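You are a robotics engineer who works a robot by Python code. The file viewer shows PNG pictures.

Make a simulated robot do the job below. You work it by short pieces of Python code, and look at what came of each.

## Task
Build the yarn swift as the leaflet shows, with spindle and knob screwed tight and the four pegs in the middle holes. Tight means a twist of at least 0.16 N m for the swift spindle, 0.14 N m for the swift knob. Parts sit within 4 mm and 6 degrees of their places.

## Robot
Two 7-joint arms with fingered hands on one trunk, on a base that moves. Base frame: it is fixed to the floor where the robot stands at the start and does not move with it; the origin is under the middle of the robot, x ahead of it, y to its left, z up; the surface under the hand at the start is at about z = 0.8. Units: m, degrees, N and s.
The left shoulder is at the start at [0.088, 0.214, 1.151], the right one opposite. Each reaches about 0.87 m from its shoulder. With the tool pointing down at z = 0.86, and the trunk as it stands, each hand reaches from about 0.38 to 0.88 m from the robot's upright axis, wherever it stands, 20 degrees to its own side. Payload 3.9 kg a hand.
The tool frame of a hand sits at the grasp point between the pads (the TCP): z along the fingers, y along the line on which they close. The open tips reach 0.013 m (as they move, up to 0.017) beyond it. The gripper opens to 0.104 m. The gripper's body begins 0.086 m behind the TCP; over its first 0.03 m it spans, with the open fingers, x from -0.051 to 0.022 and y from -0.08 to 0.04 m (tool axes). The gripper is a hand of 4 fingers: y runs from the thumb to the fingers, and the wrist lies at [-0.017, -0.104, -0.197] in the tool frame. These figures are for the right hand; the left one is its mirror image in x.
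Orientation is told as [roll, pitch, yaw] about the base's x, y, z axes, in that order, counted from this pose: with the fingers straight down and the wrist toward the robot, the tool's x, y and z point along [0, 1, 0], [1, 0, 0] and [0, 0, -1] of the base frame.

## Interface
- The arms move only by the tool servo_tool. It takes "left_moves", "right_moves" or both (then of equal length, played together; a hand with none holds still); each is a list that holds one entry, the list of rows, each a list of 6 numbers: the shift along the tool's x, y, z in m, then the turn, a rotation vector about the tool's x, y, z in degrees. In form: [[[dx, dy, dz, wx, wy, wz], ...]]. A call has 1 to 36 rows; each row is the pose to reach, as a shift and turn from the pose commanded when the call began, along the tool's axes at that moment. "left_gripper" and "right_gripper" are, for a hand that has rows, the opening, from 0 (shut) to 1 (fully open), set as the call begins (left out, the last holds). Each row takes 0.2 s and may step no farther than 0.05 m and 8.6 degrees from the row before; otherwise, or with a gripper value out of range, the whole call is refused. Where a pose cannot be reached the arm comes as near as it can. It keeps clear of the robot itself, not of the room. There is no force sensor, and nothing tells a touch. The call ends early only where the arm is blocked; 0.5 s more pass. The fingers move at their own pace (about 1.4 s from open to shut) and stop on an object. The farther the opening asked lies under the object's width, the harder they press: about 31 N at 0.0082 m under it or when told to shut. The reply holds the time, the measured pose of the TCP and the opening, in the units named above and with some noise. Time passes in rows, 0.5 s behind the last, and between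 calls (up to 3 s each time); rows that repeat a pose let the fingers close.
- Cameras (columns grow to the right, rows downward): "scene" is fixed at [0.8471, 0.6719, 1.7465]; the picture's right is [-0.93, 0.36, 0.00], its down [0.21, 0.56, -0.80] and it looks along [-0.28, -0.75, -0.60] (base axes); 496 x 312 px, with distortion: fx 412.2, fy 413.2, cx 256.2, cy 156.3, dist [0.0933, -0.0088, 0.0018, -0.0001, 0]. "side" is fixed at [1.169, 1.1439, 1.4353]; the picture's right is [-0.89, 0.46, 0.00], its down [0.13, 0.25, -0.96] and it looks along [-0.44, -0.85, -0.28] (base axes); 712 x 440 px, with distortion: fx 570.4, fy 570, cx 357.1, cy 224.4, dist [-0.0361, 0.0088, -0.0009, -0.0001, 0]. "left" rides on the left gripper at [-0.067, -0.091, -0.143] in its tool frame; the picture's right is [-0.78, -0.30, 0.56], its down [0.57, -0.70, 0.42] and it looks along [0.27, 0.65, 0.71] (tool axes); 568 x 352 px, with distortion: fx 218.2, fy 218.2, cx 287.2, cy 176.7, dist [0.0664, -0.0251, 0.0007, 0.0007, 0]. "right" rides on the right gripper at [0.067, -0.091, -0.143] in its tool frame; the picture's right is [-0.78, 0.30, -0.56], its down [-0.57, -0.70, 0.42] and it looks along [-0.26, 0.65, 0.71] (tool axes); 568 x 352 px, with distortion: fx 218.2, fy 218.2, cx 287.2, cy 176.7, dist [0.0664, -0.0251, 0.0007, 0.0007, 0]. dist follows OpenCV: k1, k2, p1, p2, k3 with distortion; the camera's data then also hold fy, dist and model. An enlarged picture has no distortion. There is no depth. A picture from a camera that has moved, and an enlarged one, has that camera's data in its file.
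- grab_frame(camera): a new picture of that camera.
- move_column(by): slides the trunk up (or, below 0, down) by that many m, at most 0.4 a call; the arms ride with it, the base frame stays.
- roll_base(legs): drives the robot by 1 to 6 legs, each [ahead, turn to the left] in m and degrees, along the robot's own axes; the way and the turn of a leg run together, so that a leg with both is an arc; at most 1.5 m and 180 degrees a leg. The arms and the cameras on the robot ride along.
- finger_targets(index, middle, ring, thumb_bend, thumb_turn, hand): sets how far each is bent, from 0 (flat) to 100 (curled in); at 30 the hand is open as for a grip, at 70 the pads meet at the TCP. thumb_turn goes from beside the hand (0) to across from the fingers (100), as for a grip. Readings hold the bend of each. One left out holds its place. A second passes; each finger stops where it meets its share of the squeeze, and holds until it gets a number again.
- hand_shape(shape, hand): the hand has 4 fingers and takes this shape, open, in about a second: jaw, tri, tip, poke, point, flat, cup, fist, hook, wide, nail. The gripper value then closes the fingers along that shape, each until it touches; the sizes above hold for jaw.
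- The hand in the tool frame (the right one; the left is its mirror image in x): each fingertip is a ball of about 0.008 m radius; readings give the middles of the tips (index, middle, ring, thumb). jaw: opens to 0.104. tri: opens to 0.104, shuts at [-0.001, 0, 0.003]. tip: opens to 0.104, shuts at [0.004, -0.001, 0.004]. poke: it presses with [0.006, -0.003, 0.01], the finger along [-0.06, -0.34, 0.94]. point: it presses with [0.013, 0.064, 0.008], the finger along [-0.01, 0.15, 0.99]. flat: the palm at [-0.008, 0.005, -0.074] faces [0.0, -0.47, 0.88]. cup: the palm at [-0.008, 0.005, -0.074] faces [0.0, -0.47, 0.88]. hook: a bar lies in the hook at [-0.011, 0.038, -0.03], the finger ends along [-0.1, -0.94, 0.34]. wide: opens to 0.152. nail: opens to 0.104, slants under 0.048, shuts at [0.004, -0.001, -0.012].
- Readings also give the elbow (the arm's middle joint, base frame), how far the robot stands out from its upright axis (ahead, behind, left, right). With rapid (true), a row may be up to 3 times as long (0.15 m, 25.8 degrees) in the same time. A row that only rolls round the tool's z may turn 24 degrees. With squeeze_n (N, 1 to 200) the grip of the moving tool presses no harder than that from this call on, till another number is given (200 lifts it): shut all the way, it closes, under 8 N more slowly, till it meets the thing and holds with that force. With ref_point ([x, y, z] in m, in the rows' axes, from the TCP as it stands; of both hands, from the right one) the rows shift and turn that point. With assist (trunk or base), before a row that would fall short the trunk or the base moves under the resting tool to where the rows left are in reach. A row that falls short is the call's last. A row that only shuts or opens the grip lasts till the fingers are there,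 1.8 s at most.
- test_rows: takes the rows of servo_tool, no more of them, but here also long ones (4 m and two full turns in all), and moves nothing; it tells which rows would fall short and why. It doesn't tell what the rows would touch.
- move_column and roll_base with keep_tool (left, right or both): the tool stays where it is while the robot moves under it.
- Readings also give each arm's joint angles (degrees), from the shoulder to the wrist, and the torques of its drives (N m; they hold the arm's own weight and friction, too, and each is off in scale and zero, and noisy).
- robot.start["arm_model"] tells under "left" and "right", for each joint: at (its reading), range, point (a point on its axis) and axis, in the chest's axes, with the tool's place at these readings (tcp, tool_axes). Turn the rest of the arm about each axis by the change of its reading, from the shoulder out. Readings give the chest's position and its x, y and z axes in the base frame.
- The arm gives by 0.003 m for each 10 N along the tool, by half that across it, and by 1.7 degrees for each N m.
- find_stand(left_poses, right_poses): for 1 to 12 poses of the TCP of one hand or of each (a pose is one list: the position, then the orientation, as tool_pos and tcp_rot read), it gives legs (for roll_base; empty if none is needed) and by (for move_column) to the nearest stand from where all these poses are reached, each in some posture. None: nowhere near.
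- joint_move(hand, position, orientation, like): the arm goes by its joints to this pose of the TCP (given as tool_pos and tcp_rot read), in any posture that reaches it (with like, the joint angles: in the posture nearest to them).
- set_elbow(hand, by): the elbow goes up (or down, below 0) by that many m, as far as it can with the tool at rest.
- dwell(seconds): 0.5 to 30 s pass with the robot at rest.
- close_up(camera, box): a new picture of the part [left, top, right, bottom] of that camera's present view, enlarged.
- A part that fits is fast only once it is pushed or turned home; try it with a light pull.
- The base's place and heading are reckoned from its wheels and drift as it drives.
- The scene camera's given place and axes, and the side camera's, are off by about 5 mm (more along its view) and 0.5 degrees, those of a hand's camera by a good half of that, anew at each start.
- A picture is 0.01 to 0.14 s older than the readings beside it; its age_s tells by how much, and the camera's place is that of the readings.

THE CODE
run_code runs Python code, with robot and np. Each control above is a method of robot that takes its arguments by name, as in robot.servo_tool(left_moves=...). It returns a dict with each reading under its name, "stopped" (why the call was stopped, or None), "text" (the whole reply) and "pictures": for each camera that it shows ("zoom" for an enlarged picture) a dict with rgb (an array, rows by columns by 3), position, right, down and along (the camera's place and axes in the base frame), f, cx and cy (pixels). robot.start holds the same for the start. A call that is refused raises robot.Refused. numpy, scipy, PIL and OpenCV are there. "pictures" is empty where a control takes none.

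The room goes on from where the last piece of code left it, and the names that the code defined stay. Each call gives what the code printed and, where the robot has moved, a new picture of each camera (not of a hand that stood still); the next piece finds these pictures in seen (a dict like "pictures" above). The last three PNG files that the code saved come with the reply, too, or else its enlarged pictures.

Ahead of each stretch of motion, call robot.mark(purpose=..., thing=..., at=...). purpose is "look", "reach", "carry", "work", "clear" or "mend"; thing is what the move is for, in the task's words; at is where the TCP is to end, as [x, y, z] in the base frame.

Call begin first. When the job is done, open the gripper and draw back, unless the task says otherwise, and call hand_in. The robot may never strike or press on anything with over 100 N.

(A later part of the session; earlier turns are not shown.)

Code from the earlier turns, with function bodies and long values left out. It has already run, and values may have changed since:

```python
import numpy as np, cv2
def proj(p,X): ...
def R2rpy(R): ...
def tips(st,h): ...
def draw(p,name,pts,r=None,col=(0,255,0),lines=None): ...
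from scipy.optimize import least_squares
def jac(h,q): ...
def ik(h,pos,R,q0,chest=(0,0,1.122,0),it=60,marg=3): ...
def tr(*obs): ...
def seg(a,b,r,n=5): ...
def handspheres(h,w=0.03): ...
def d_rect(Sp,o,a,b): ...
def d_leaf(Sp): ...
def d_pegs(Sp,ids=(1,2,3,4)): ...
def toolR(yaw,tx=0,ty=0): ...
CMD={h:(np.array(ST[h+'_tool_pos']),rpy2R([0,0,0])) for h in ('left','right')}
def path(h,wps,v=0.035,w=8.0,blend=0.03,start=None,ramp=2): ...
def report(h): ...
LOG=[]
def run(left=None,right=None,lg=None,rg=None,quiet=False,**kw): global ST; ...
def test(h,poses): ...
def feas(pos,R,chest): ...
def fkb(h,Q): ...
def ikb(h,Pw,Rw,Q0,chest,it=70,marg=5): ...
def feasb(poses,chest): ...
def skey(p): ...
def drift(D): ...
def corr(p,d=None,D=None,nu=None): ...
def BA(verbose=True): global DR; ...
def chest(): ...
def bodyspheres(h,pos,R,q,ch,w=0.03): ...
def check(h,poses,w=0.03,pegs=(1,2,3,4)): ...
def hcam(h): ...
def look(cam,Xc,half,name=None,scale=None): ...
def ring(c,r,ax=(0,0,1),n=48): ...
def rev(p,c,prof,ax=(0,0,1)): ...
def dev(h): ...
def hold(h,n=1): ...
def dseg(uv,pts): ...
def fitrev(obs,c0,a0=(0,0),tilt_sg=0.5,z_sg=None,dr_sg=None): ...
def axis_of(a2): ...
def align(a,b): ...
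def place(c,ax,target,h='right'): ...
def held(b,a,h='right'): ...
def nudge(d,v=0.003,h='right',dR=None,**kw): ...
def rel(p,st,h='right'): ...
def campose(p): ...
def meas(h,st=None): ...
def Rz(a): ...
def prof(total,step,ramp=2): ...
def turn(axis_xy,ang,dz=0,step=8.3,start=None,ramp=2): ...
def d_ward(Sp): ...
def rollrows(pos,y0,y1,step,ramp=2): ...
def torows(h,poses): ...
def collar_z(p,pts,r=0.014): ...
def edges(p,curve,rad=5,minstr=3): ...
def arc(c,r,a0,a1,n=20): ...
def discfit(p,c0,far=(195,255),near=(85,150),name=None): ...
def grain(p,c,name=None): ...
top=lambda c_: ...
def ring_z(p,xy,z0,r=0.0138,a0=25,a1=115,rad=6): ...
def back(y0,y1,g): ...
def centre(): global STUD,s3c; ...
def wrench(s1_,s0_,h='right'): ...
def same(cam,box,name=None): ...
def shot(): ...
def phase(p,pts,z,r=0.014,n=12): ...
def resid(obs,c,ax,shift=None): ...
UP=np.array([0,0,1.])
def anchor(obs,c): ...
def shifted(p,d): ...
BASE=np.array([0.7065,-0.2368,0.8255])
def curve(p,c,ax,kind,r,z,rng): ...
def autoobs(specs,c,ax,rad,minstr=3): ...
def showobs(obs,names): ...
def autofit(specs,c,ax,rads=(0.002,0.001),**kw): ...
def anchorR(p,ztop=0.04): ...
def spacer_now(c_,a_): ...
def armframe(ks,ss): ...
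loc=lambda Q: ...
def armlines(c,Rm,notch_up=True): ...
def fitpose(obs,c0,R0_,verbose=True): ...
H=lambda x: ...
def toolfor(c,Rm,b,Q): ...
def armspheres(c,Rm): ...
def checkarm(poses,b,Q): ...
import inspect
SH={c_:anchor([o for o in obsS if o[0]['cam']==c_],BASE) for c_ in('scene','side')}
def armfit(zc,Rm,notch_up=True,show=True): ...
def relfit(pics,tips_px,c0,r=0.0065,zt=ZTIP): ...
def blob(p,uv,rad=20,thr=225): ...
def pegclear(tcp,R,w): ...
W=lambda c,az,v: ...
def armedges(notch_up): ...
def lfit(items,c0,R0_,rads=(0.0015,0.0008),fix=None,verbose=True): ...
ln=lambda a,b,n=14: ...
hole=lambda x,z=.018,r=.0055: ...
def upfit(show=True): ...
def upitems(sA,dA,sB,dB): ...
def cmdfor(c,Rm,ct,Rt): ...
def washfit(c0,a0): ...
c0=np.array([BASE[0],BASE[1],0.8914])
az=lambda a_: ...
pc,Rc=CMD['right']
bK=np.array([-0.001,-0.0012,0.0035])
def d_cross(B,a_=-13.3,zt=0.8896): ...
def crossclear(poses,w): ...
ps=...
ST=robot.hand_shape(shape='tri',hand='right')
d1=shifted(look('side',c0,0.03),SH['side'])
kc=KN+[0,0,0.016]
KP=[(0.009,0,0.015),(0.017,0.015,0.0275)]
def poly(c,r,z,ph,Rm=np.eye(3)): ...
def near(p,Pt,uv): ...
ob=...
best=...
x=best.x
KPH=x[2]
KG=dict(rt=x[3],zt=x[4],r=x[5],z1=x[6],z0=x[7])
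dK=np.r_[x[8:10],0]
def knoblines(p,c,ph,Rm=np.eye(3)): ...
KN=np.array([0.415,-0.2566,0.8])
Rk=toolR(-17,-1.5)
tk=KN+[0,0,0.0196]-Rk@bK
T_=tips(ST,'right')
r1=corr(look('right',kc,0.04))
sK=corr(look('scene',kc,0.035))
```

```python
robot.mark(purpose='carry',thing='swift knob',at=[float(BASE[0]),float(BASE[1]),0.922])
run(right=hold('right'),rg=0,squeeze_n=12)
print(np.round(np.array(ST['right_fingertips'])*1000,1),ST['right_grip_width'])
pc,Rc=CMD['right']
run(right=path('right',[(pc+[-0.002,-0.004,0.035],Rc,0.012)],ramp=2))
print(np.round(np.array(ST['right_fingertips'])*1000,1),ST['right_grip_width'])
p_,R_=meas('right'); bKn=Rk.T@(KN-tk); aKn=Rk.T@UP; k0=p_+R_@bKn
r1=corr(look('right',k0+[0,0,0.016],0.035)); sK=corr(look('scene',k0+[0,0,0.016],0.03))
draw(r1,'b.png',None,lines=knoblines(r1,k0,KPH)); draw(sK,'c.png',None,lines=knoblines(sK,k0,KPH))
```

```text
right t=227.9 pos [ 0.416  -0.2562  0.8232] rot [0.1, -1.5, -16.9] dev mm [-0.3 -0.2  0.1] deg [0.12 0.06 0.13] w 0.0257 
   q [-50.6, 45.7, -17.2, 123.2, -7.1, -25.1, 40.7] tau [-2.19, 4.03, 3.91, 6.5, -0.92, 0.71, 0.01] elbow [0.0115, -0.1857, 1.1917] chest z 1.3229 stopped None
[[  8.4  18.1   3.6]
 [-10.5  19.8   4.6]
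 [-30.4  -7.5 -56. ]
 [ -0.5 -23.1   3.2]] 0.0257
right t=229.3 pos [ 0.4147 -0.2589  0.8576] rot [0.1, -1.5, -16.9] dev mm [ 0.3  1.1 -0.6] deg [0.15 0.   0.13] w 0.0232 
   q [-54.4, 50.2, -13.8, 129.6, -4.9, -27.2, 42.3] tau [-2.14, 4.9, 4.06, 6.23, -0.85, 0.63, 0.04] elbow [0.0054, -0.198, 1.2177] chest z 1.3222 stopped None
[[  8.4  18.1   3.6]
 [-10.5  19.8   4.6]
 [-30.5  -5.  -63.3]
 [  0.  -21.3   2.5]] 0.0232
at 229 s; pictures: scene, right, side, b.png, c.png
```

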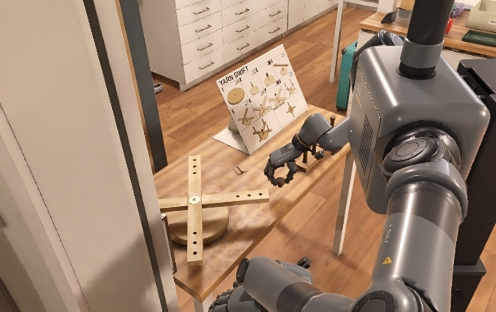

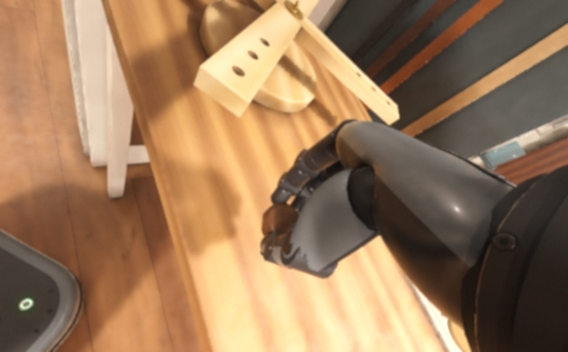

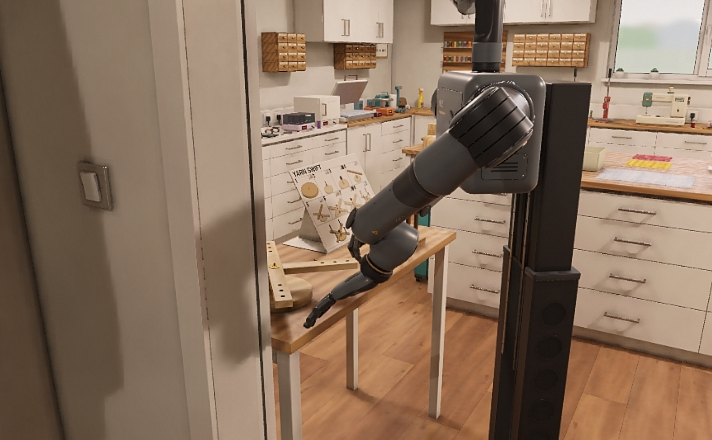

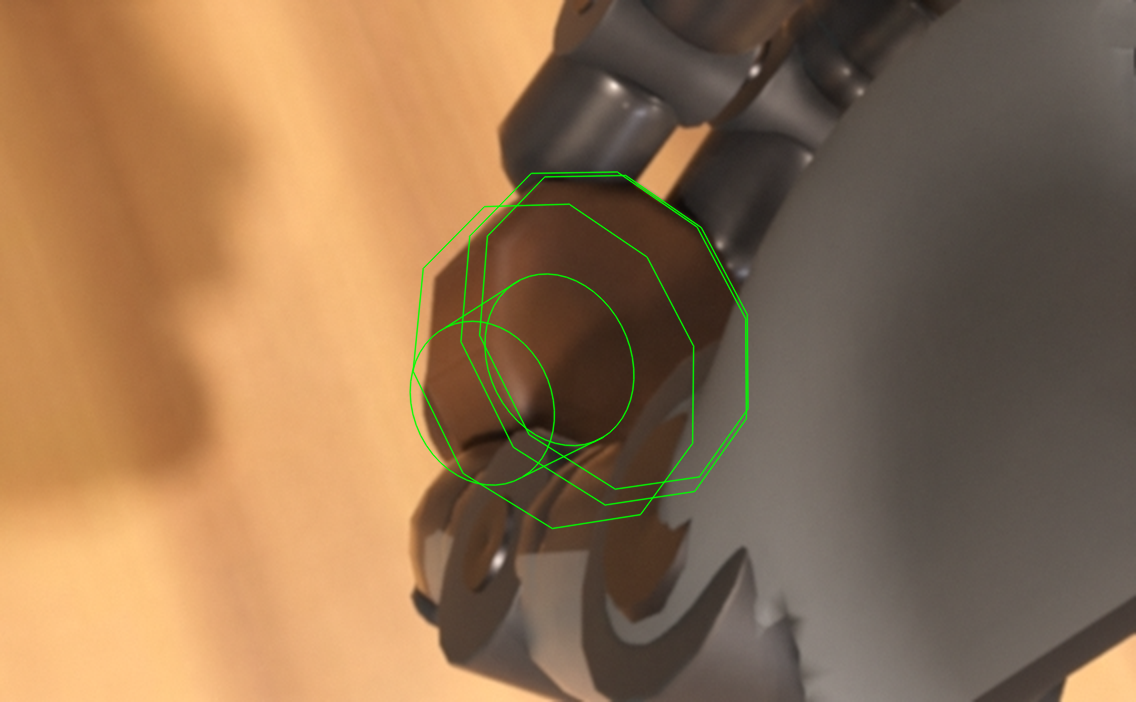

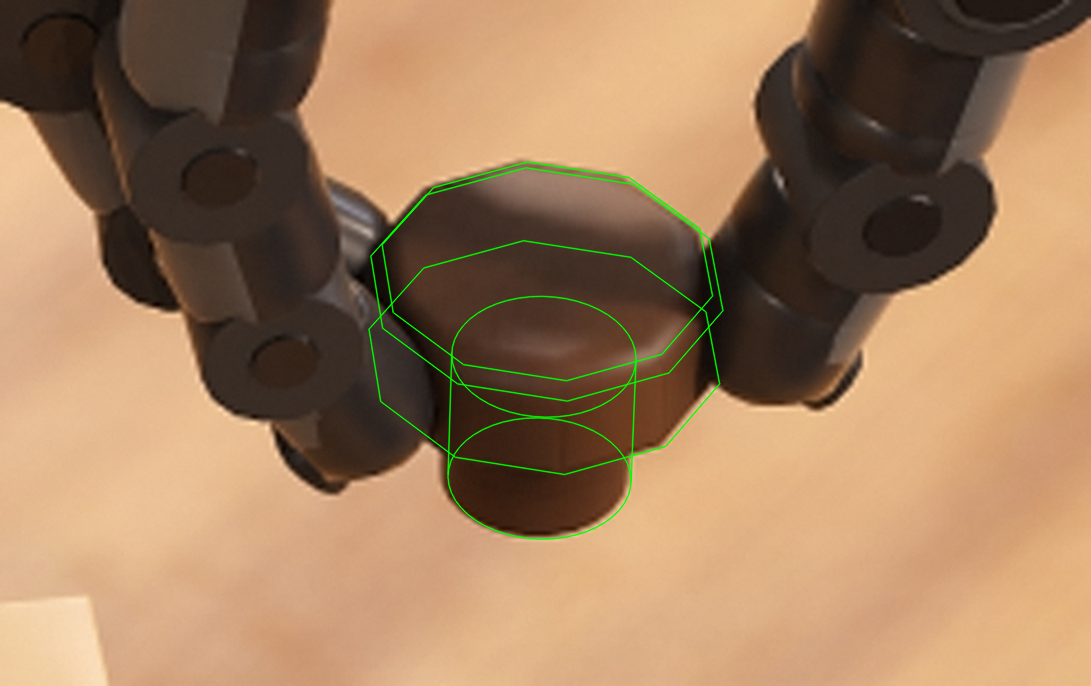

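```python
bKn=bKn+np.array([-0.0005,0,0]); pc,Rc=CMD['right']
def kpose(bottom,yaw): R=toolR(yaw,-1.5); return np.array(bottom)-R@bKn,R
ps=path('right',[(*kpose([0.43,-0.275,0.905],0),0.025),(*kpose([0.52,-0.275,0.935],35),0.035),(*kpose([0.66,-0.25,0.935],100),0.035),(*kpose([0.702,-0.238,0.925],123),0.02),(*kpose([BASE[0],BASE[1],0.9065],125),0.008)],w=8.3,ramp=2)
check('right',ps); test('right',ps); print(crossclear(ps,0.03))
st_=[kpose([BASE[0],BASE[1],0.892],y) for y in np.arange(125,-121,-10)]
q0=np.array(ST['right_joint angles']); check('right',ps+st_,w=0.05); print(crossclear(st_,0.05))
for s in LOG:
    if 95<s['time_s']<120: print(round(s['time_s'],1),np.round(s['right_tool_pos'],4),s['right_tcp_rot'],s['right_grip_width'],np.round(s['right_joint angles']))
```

```text
rows 23 min clearance leaflet/pegs/wardrobe [0.202 0.102 0.123] at rows [ 0  0 22] ik err 0.2982 q end [-63. 144.  28.  77.   0.  66.  19.]
every row is in reach
right fingertips at the last pose, as now bent (base frame): [[0.689, -0.227, 0.926], [0.703, -0.214, 0.926], [0.734, -0.226, 0.993], [0.718, -0.255, 0.926]]
[51. 54. 59. 63. 63. 62. 63. 64. 64. 61. 59. 58. 57. 57. 57. 57. 55. 52. 48. 43. 36. 30. 28.]
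rows 48 min clearance leaflet/pegs/wardrobe [0.198 0.102 0.093] at rows [ 0  0 47] ik err 0.9204 q end [-63. 144.  98. 141. 161. 112. -65.]
[14. 14. 14. 14. 14. 14. 14. 14. 14. 14. 14. 14. 14. 14. 14. 14. 14. 14. 14. 14. 14. 14. 14. 14. 14.]
95.8 [ 0.7063 -0.2264  0.8387] [-0.1, 0.2, 129.7] 0.0214 [  58.   31.  -73.   51.  106.  -88. -127.]
100.7 [ 0.7062 -0.2264  0.8384] [0.4, 0.1, -120.1] 0.0185 [  24.    4.  -32.   67.  -12. -109.  129.]
102.2 [ 0.706  -0.2267  0.8383] [0.0, -0.1, -120.1] 0.0456 [  24.    4.  -32.   67.  -12. -109.  129.]
105.7 [ 0.7061 -0.2253  0.8392] [-0.1, -0.3, 129.7] 0.0461 [  58.   31.  -72.   51.  107.  -89. -127.]
107.3 [ 0.7056 -0.2268  0.8396] [0.0, -0.4, 129.7] 0.0194 [  58.   31.  -72.   50.  106.  -89. -128.]
110.1 [ 0.7065 -0.2268  0.8399] [0.2, 0.0, 55.4] 0.0182 [ 46.  57. -73.  88. 104. -38. -57.]
111.8 [ 0.7074 -0.226   0.8402] [0.1, -0.1, 5.2] 0.0183 [ 23.  56. -61. 101.  25. -35.  40.]
113.4 [ 0.7072 -0.2276  0.8394] [0.0, 0.0, 4.9] 0.0427 [ 23.  55. -61. 101.  25. -35.  40.]
114.7 [ 0.7074 -0.2315  0.839 ] [0.0, 0.0, 19.8] 0.0173 [ 33.  61. -71. 100.  44. -25.  20.]
116.7 [ 0.7088 -0.2326  0.8389] [-0.2, -0.3, -14.4] 0.0148 [ 16.  48. -54. 101.  10. -48.  59.]
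118.4 [ 0.7078 -0.2324  0.8396] [-0.1, -0.1, -15.0] 0.0599 [ 16.  48. -54. 101.   9. -48.  59.]
at 229 s; pictures: scene, side
```

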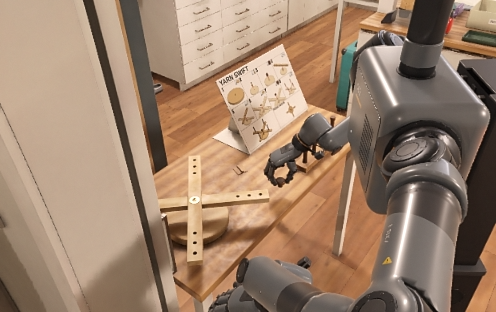

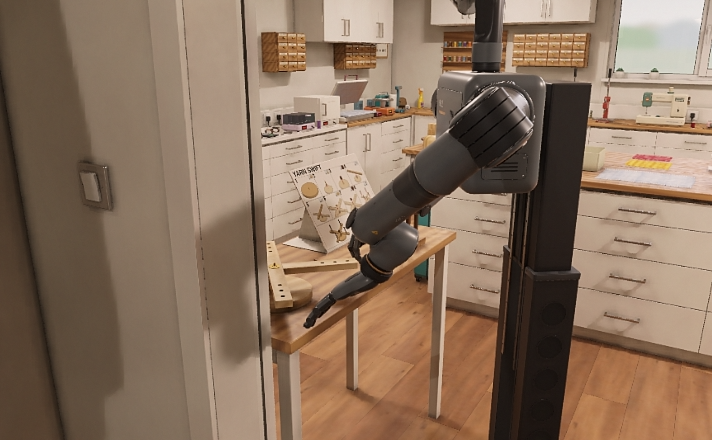

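```python
def qs(poses,q=None):
    q=np.array(ST['right_joint angles']) if q is None else q; out=[]
    for p,R in poses:
        q,e=ik('right',p,R,q,chest(),30); out.append(np.r_[q,e*1000])
    return np.array(out)
ps=path('right',[(*kpose([0.44,-0.275,0.905],-17),0.025),(*kpose([0.56,-0.27,0.935],-10),0.04),(*kpose([0.66,-0.25,0.935],20),0.035),(*kpose([0.702,-0.238,0.925],115),0.02),(*kpose([BASE[0],BASE[1],0.9065],125),0.008)],w=8.3,ramp=2)
st_=[kpose([BASE[0],BASE[1],0.895],y) for y in np.arange(125,-121,-10)]
Q_=qs(ps+st_); np.set_printoptions(suppress=True,linewidth=150)
for (p,R),q in zip(ps+st_,Q_): print(p.round(3),round(R2rpy(R)[2]),q.round())
r=robot.test_rows(right_moves=[torows('right',ps[::2]+[ps[-1]]+st_[::2])]); print(r['text'])
```

```text
[ 0.417 -0.261  0.864] -17 [-54.  51. -13. 130.  -5. -28.  43.   0.]
[ 0.423 -0.264  0.881] -17 [-55.  54. -12. 133.  -3. -29.  45.   0.]
[ 0.432 -0.269  0.903] -17 [-56.  58.  -9. 136.  -0. -32.  47.   0.]
[ 0.447 -0.272  0.923] -17 [-55.  67.  -7. 138.  -1. -32.  55.   0.]
[ 0.476 -0.272  0.937] -15 [-48.  73.  -9. 139.   3. -35.  58.   0.]
[ 0.514 -0.271  0.946] -13 [-36.  78. -15. 138.   8. -38.  60.   0.]
[ 0.55  -0.269  0.954] -10 [-23.  81. -23. 136.  15. -39.  58.   0.]
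[ 0.581 -0.264  0.958] -4 [-10.  82. -31. 134.  22. -38.  52.   0.]
[ 0.608 -0.259  0.958] 4 [  1.  82. -38. 131.  32. -36.  41.   0.]
[ 0.635 -0.253  0.958] 12 [ 12.  81. -45. 127.  44. -34.  28.   0.]
[ 0.655 -0.249  0.958] 21 [ 22.  79. -51. 123.  57. -33.  13.   0.]
[ 0.664 -0.247  0.957] 29 [ 28.  79. -54. 120.  70. -33.  -3.   0.]
[ 0.668 -0.246  0.956] 37 [ 32.  78. -55. 117.  84. -35. -19.   0.]
[ 0.671 -0.245  0.955] 45 [ 35.  76. -55. 113.  94. -40. -34.   0.]
[ 0.674 -0.245  0.955] 53 [ 37.  73. -54. 109. 101. -46. -46.   0.]
[ 0.678 -0.244  0.954] 61 [ 38.  70. -53. 104. 106. -53. -56.   0.]
[ 0.681 -0.243  0.953] 70 [ 40.  66. -52. 100. 108. -60. -65.   0.]
[ 0.685 -0.242  0.952] 78 [ 42.  63. -52.  95. 110. -66. -73.   0.]
[ 0.688 -0.241  0.951] 86 [ 45.  59. -53.  90. 110. -73. -80.   0.]
[ 0.691 -0.24   0.95 ] 94 [ 47.  56. -54.  86. 110. -79. -87.   0.]
[ 0.695 -0.239  0.949] 102 [ 50.  53. -55.  82. 110. -84. -94.   0.]
[ 0.698 -0.238  0.948] 110 [  52.   50.  -57.   77.  110.  -89. -100.    0.]
[ 0.701 -0.238  0.944] 116 [  54.   47.  -59.   74.  109.  -92. -106.    0.]
[ 0.703 -0.237  0.937] 121 [  56.   45.  -60.   71.  108.  -94. -110.    0.]
[ 0.704 -0.237  0.932] 124 [  57.   43.  -62.   69.  108.  -95. -113.    0.]
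[ 0.705 -0.237  0.93 ] 125 [  57.   43.  -63.   68.  108.  -95. -115.    0.]
[ 0.705 -0.237  0.918] 125 [  57.   42.  -64.   66.  108.  -94. -116.    0.]
[ 0.705 -0.236  0.918] 115 [  55.   45.  -62.   69.  110.  -89. -108.    0.]
[ 0.705 -0.236  0.918] 105 [  52.   48.  -60.   73.  110.  -83. -100.    0.]
[ 0.705 -0.236  0.918] 95 [ 50.  51. -58.  78. 111. -77. -91.   0.]
[ 0.705 -0.236  0.918] 85 [ 47.  54. -57.  83. 110. -70. -83.   0.]
[ 0.705 -0.235  0.918] 75 [ 44.  58. -57.  88. 108. -63. -73.   0.]
[ 0.706 -0.235  0.918] 65 [ 42.  61. -57.  94. 105. -55. -63.   0.]
[ 0.706 -0.235  0.918] 55 [ 40.  64. -58.  99. 100. -47. -50.   0.]
[ 0.706 -0.235  0.918] 45 [ 39.  67. -60. 104.  91. -39. -35.   0.]
[ 0.707 -0.235  0.918] 35 [ 38.  69. -63. 108.  78. -33. -15.   0.]
[ 0.707 -0.235  0.918] 25 [ 34.  69. -62. 111.  60. -32.   7.   0.]
[ 0.707 -0.235  0.918] 15 [ 28.  67. -59. 112.  44. -35.  25.   0.]
[ 0.707 -0.235  0.918] 5 [ 24.  64. -55. 113.  32. -41.  39.   0.]
[ 0.708 -0.235  0.918] -5 [ 20.  60. -52. 113.  23. -48.  50.   0.]
[ 0.708 -0.236  0.918] -15 [ 18.  56. -50. 113.  16. -56.  59.   0.]
[ 0.708 -0.236  0.918] -25 [ 17.  52. -50. 113.  10. -64.  68.   0.]
[ 0.708 -0.236  0.918] -35 [ 17.  48. -49. 112.   6. -72.  75.   0.]
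[ 0.708 -0.237  0.918] -45 [ 18.  43. -49. 110.   3. -80.  82.   0.]
[ 0.708 -0.237  0.918] -55 [ 19.  39. -49. 107.   1. -87.  88.   0.]
[ 0.708 -0.237  0.918] -65 [ 20.  34. -48. 104.  -1. -94.  95.   0.]
[ 0.708 -0.237  0.918] -75 [  21.   30.  -46.  100.   -2. -101.  100.    0.]
[ 0.708 -0.238  0.918] -85 [  22.   25.  -44.   96.   -4. -106.  106.    0.]
[ 0.708 -0.238  0.918] -95 [  18.    8.  -31.   88.  -22. -108.  100.    0.]
[ 0.708 -0.238  0.918] -105 [  18.   -4.  -19.   80.  -36. -108.  100.    0.]
[ 0.707 -0.238  0.918] -115 [  21.  -12.   -9.   74.  -44. -108.  104.    0.]
every row is in reach
right fingertips at the last pose, as now bent (base frame): [[0.708, -0.259, 0.914], [0.69, -0.252, 0.914], [0.684, -0.22, 0.982], [0.718, -0.219, 0.914]]
at 229 s; pictures: scene, side
```

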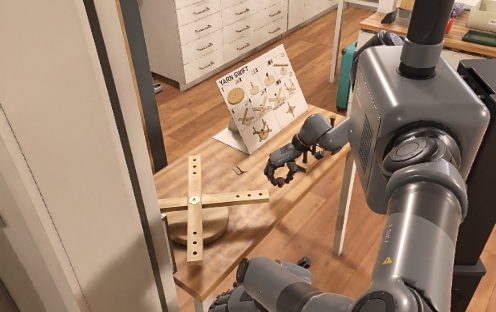

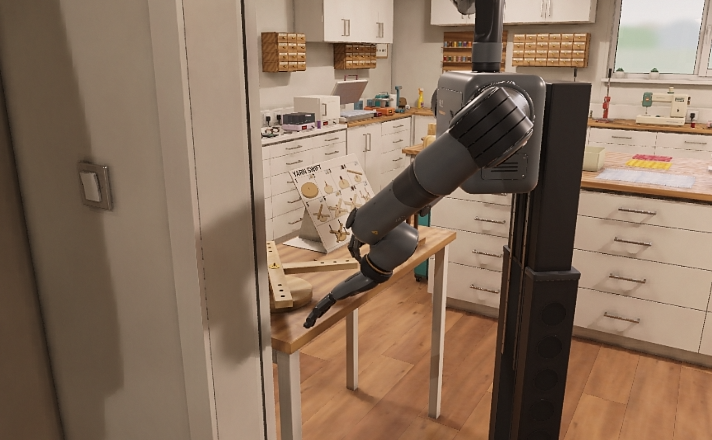

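```python
run(right=ps)
print(np.round(np.array(ST['right_fingertips'])*1000,1),ST['right_grip_width'])
p_,R_=meas('right'); k0=p_+R_@bKn; QK=Rk.T; RK=R_@QK; print('kin',((k0-BASE)*1000).round(1),RK[:,2])
def kpics(k0):
    return corr(look('right',k0+[0,0,0.01],0.035)),shifted(look('scene',k0+[0,0,0.006],0.03),SH['scene']),shifted(look('side',k0+[0,0,0.006],0.03),SH['side'])
r1,s1,d1=kpics(k0)
for p,n in((r1,'a.png'),(s1,'b.png'),(d1,'c.png')): draw(p,n,None,lines=knoblines(p,k0,KPH,RK)+rev(p,BASE,[(0.003,0.066,0.0753)]))
```

```text
right t=234.8 pos [ 0.705  -0.2373  0.9303] rot [0.3, -1.4, 124.9] dev mm [ 0.4 -0.5  0.7] deg [-0.27  0.19 -0.05] w 0.0238 
   q [52.5, 40.2, -53.9, 68.2, 101.0, -99.4, -112.9] tau [17.12, 5.95, 7.45, 3.14, -0.13, -0.29, 0.08] elbow [0.4414, -0.3041, 1.2116] chest z 1.3231 stopped None
[[  8.4  18.1   3.6]
 [-10.6  19.1   3.8]
 [-30.4  -4.  -64. ]
 [  0.  -21.3   2.5]] 0.0238
kin [ 0.3 -0.7 81.7] [0.0033 0.0047 1.    ]
at 235 s; pictures: scene, right, side, a.png, b.png, c.png
```

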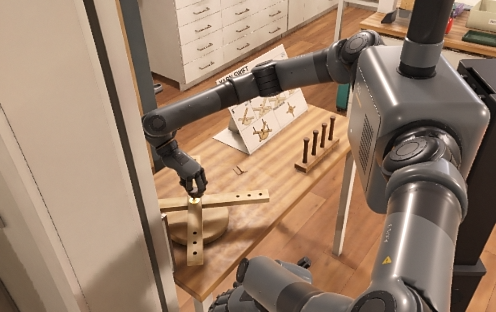

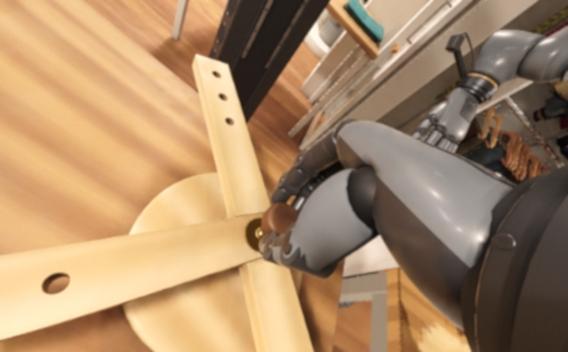

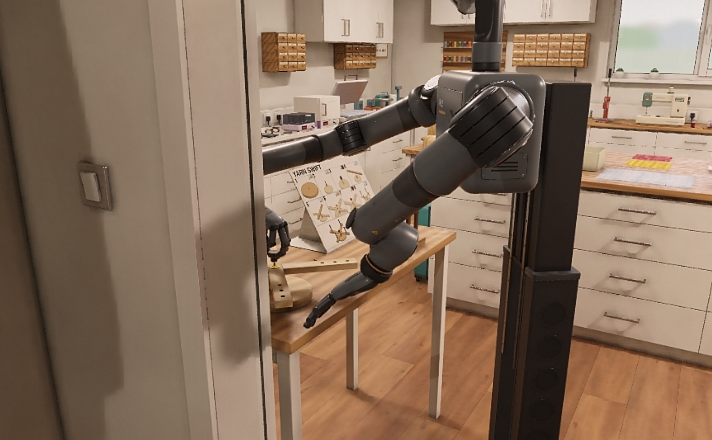

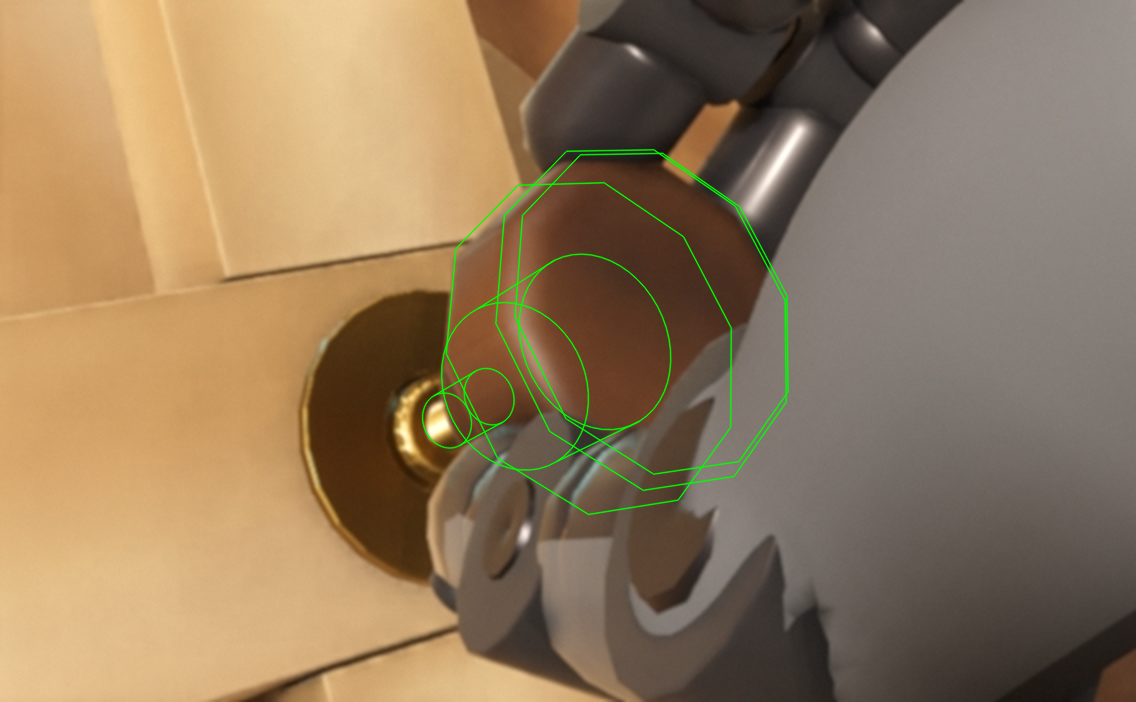

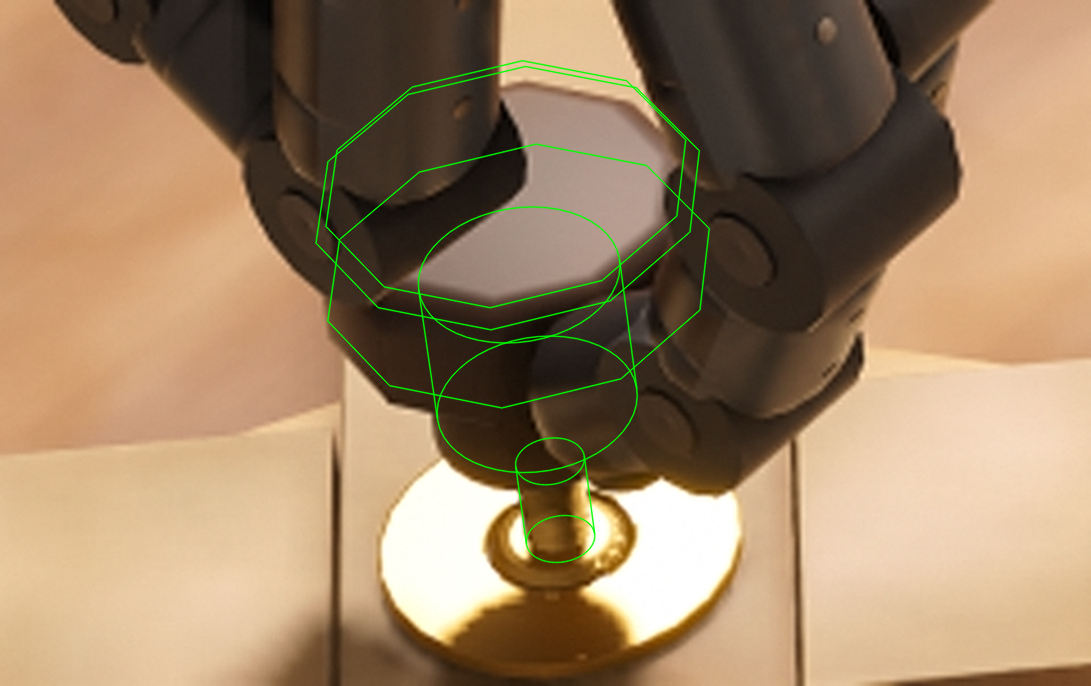

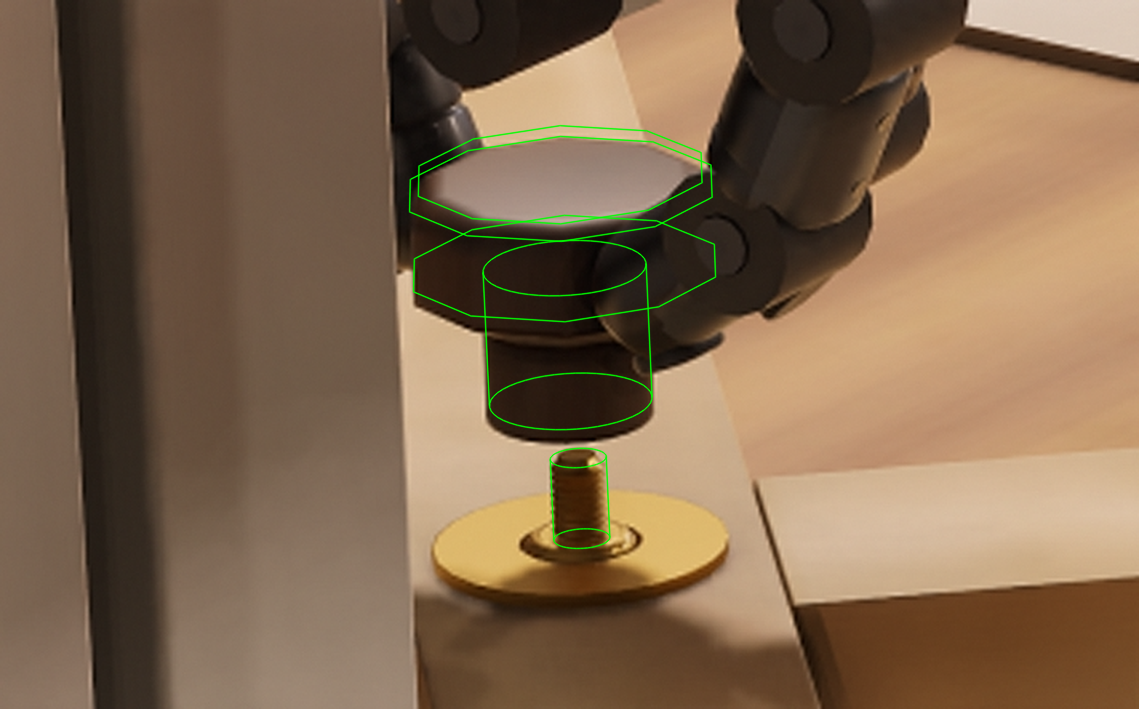

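```python
vs=lambda p,c:np.degrees(np.arctan2(*(p['position']-c)[[1,0]]))
def kfit(k0,RK,r1,s1,d1,sel=(-80,5),verbose=True):
    it=[]
    def arc(p,a0,a1,r=0.009,z=0.0): 
        b=vs(p,k0)-np.degrees(np.arctan2(RK[1,0],RK[0,0])); t=np.radians(np.linspace(b+a0,b+a1,24)); return np.c_[r*np.cos(t),r*np.sin(t),np.full(24,z)]
    def sil(p,sg,z0,z1,r=0.009):
        t=np.radians(vs(p,k0)-np.degrees(np.arctan2(RK[1,0],RK[0,0]))+sg*90); return ln([r*np.cos(t),r*np.sin(t),z0],[r*np.cos(t),r*np.sin(t),z1],8)
    items=[(d1,arc(d1,-80,80)),(d1,sil(d1,-1,0.001,0.008)),(d1,sil(d1,1,0.0005,0.003)),(s1,arc(s1,*sel))]
    c=k0.copy()
    for rad in(0.0025,0.001):
        ob=[(p,L,edges(p,L@RK.T+c,rad*p['f']/((c-p['position'])@p['along']),3)) for p,L in items]
        def res(x):
            out=[]
            for p,L,E in ob:
                if not len(E): continue
                if len(L)==8: a,b=proj(p,L[[0,-1]]@RK.T+x); n=np.array([a[1]-b[1],b[0]-a[0]]); out.append((E-a)@n/np.linalg.norm(n))
                else: out.append(dseg(proj(p,ring(x,0.009,RK[:,2],96)),E))
            return np.concatenate(out)/1.5
        s=least_squares(res,c,x_scale=.001,loss='cauchy',f_scale=1.5); c=s.x
    print('knob bottom - axis',((c-BASE)*1000).round(2),'z',c[2].round(4),'med',np.median(np.abs(s.fun)).round(2)); return c
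k1=kfit(k0-[0,0,0.001],RK,r1,s1,d1)
for p,n in((s1,'b.png'),(d1,'c.png')): draw(p,n,None,lines=[poly(k1,KG['r'],KG['z0'],KPH,RK),poly(k1,KG['rt'],KG['zt'],KPH,RK)]+rev(p,k1,[(0.009,0,0.014)],RK[:,2])+rev(p,BASE,[(0.003,0.066,0.0753)]))
```

```text
knob bottom - axis [ 0.6  -0.03 80.45] z 0.9059 med 0.31
at 235 s; pictures: b.png, c.png
```

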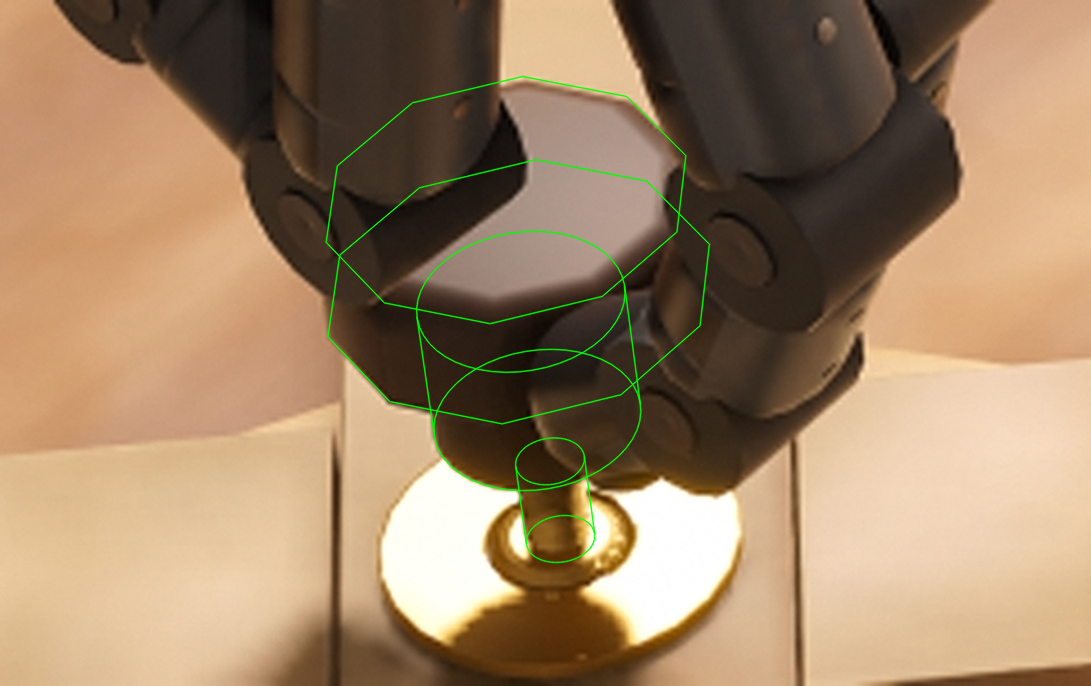

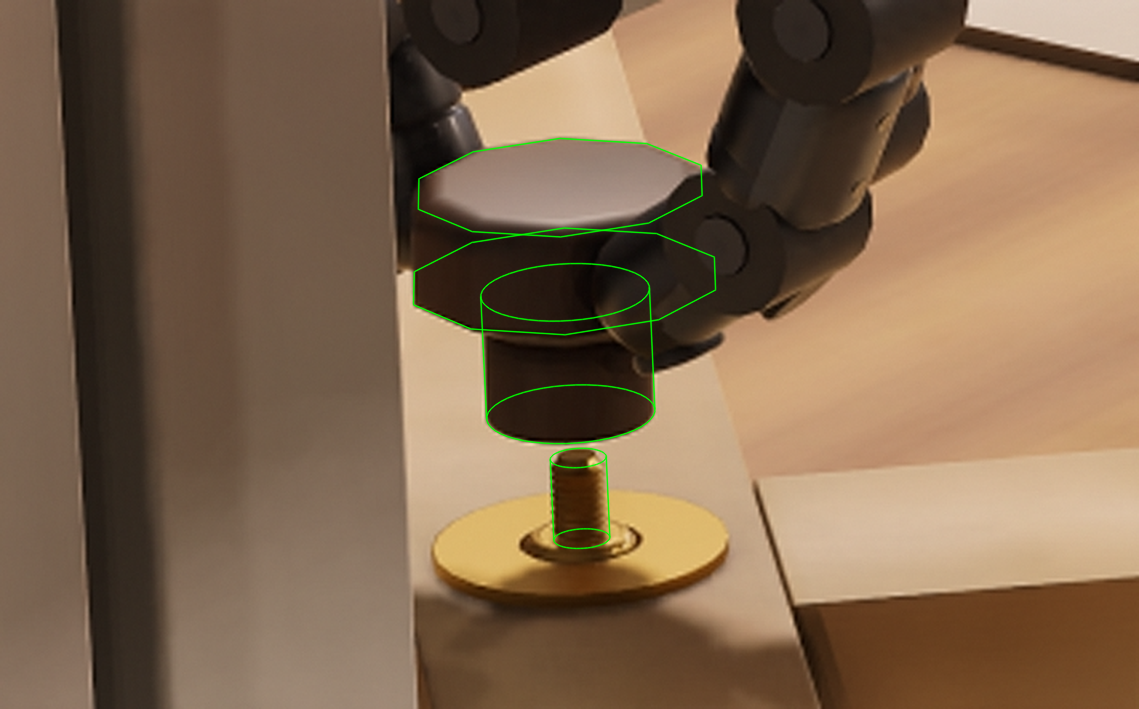

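```python
for s in LOG:
    if 28<s['time_s']<119: print(round(s['time_s'],1),np.round(s['right_tool_pos'],4),s['right_tcp_rot'],s['right_grip_width'])
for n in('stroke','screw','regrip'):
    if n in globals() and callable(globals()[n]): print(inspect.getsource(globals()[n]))
```

```text
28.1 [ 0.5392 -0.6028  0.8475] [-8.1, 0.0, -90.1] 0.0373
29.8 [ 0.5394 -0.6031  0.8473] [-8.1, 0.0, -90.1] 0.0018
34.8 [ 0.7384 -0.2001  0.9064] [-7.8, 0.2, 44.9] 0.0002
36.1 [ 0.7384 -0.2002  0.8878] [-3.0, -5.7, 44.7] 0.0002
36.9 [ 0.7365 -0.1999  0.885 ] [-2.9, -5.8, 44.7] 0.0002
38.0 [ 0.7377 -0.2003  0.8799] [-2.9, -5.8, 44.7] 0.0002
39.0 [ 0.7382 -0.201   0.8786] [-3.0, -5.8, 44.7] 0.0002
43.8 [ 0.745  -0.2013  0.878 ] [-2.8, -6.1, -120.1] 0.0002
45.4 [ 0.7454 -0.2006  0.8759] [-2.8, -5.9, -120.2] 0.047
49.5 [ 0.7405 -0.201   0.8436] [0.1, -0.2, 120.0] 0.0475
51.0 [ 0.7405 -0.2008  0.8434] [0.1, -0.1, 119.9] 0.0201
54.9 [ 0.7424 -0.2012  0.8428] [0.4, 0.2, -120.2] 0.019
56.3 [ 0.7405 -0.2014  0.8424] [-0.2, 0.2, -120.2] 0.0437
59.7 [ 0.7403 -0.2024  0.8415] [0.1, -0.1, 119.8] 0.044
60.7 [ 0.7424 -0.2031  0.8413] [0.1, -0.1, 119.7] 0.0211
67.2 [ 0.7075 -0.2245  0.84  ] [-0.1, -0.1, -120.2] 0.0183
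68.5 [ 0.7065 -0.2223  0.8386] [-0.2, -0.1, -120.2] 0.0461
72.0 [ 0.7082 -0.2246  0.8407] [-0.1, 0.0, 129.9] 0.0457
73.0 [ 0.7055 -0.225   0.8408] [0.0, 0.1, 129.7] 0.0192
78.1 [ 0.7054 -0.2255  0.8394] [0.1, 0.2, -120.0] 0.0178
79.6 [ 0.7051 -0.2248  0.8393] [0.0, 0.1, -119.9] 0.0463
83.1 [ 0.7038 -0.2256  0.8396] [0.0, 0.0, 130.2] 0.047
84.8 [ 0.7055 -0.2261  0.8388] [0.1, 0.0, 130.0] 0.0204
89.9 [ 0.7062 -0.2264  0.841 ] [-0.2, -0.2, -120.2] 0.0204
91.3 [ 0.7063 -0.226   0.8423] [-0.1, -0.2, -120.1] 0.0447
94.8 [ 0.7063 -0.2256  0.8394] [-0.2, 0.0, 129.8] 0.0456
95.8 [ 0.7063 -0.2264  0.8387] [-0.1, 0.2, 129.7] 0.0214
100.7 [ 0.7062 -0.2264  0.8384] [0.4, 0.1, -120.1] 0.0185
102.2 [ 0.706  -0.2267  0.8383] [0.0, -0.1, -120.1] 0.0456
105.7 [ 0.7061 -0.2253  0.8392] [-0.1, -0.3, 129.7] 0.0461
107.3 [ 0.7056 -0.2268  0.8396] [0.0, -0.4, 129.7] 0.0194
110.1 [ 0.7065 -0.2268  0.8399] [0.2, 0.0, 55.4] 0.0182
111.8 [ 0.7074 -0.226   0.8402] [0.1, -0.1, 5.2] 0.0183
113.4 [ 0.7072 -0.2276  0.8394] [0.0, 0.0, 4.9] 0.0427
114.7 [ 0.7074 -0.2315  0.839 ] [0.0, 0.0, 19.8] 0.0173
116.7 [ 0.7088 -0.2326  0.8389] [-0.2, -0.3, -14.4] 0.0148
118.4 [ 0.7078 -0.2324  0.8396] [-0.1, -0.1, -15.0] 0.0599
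at 235 s; pictures: none, as the robot has not moved
```

```python
pc,Rc=CMD['right']
run(right=path('right',[(pc+[-0.0005,0.0001,-0.003],Rc,0.002),(pc+[-0.0005,0.0001,-0.008],Rc,0.002)],ramp=1))
print(np.round(np.array(ST['right_fingertips'])*1000,1),wrench(LOG[-1],LOG[-2]))
p_,R_=meas('right'); k0=p_+R_@bKn; RK=R_@QK; print('kin',((k0-BASE)*1000).round(1))
r1,s1,d1=kpics(k0); k1=kfit(k0-[0,0,0.001],RK,r1,s1,d1)
def kshow(k1,RK,pics,names=('a.png','b.png','c.png')):
    for p,n in zip(pics,names): draw(p,n,None,lines=[poly(k1,KG['r'],KG['z0'],KPH,RK),poly(k1,KG['rt'],KG['zt'],KPH,RK)]+rev(p,k1,[(0.009,0,0.014)],RK[:,2]))
kshow(k1,RK,(r1,s1,d1))
```

```text
right t=236.2 pos [ 0.7043 -0.2378  0.9206] rot [0.2, -1.4, 124.8] dev mm [ 0.2 -1.2 -1.1] deg [-0.17  0.19 -0.18] w 0.0238 
   q [52.2, 39.5, -54.2, 67.0, 100.3, -98.8, -113.8] tau [17.63, 5.43, 7.32, 2.87, 0.21, -0.27, 0.08] elbow [0.4404, -0.3021, 1.2086] chest z 1.3231 stopped None
[[  8.4  18.1   3.6]
 [-10.6  19.1   3.8]
 [-30.4  -4.  -64. ]
 [  0.  -21.3   2.5]] (array([-0. ,  0.9,  0.6]), array([ 0.05,  0.01, -0.03]), array([0.83, 0.09]))
kin [-0.4 -1.1 71.9]
knob bottom - axis [ 0.22 -0.05 71.54] z 0.897 med 0.53
at 236 s; pictures: scene, right, side, a.png, b.png, c.png
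```

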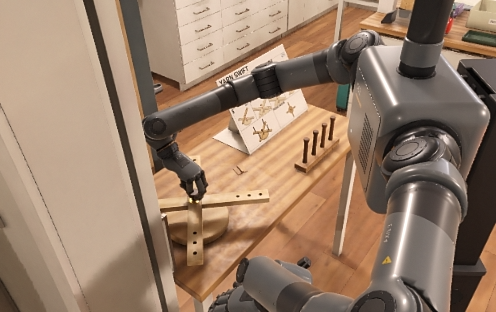

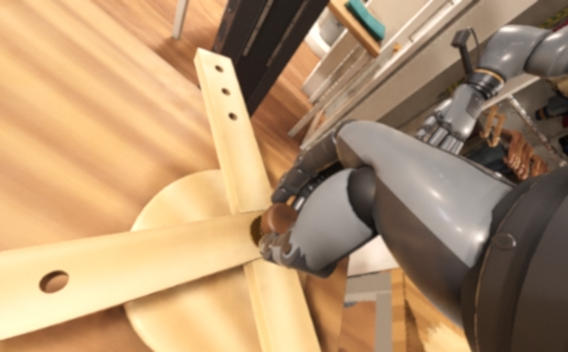

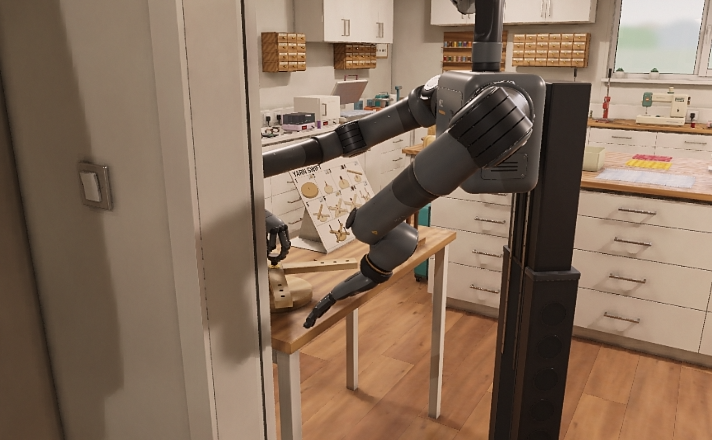

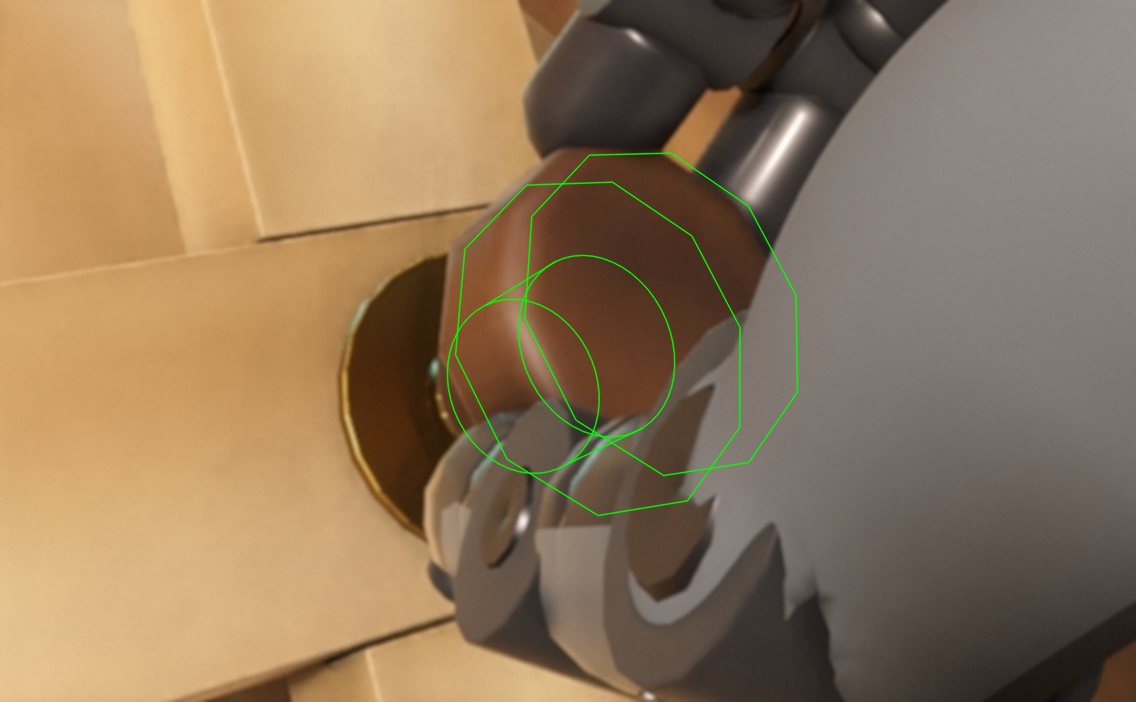

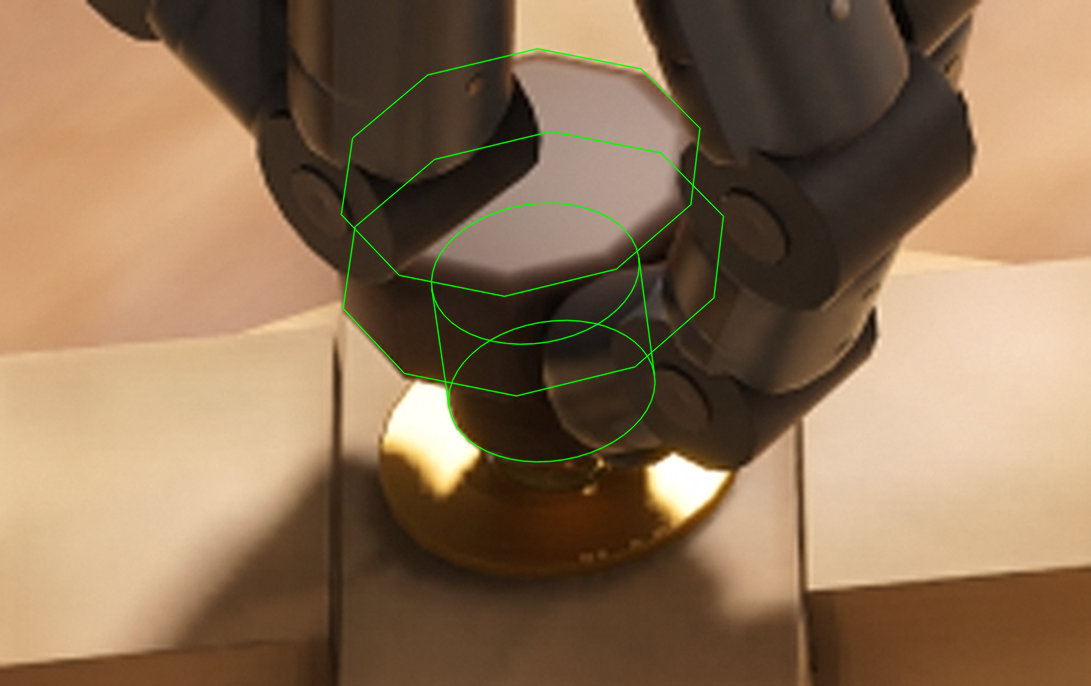

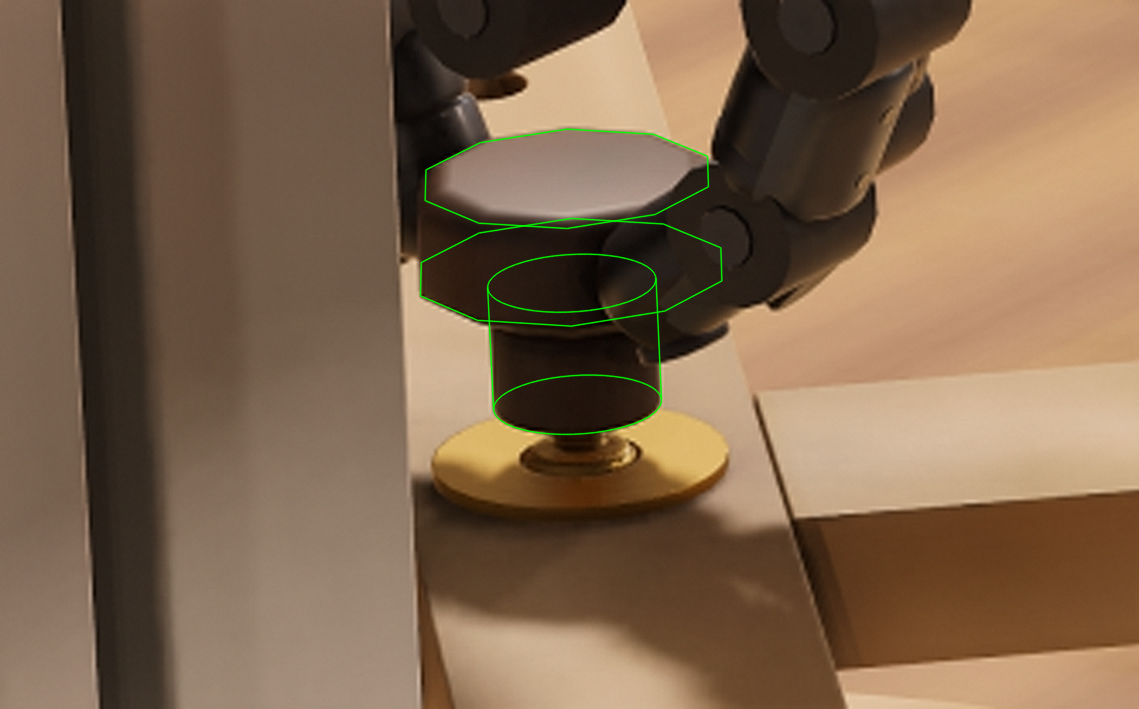

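```python
pc,Rc=CMD['right']
run(right=path('right',[(pc+[0,0,-0.0025],Rc,0.0012)],ramp=1))
print(np.round(np.array(ST['right_fingertips'])*1000,1),wrench(LOG[-1],LOG[-2]))
p_,R_=meas('right'); k0=p_+R_@bKn; RK=R_@QK; print('kin',((k0-BASE)*1000).round(1))
r1,s1,d1=kpics(k0); k1=kfit(k0-[0,0,0.0005],RK,r1,s1,d1); kshow(k1,RK,(s1,d1))
```

```text
right t=237.2 pos [ 0.7042 -0.2377  0.9203] rot [0.1, -1.4, 124.8] dev mm [ 0.  -1.1  1.1] deg [-0.13  0.12 -0.17] w 0.0237 
   q [52.1, 39.4, -54.2, 67.0, 100.3, -98.8, -113.8] tau [16.12, 5.02, 6.18, 2.57, -0.15, -0.03, -0.03] elbow [0.4417, -0.3027, 1.2062] chest z 1.3225 stopped None
[[  8.4  18.1   3.6]
 [-10.6  19.1   3.8]
 [-30.4  -4.  -64. ]
 [  0.  -21.3   2.5]] (array([ 0.5, -0.3, -4.1]), array([-0.06,  0.02,  0.11]), array([0.83, 0.09]))
kin [-0.5 -1.1 71.6]
knob bottom - axis [ 0.   -0.2  70.89] z 0.8964 med 0.55
at 237 s; pictures: scene, side, a.png, b.png
```

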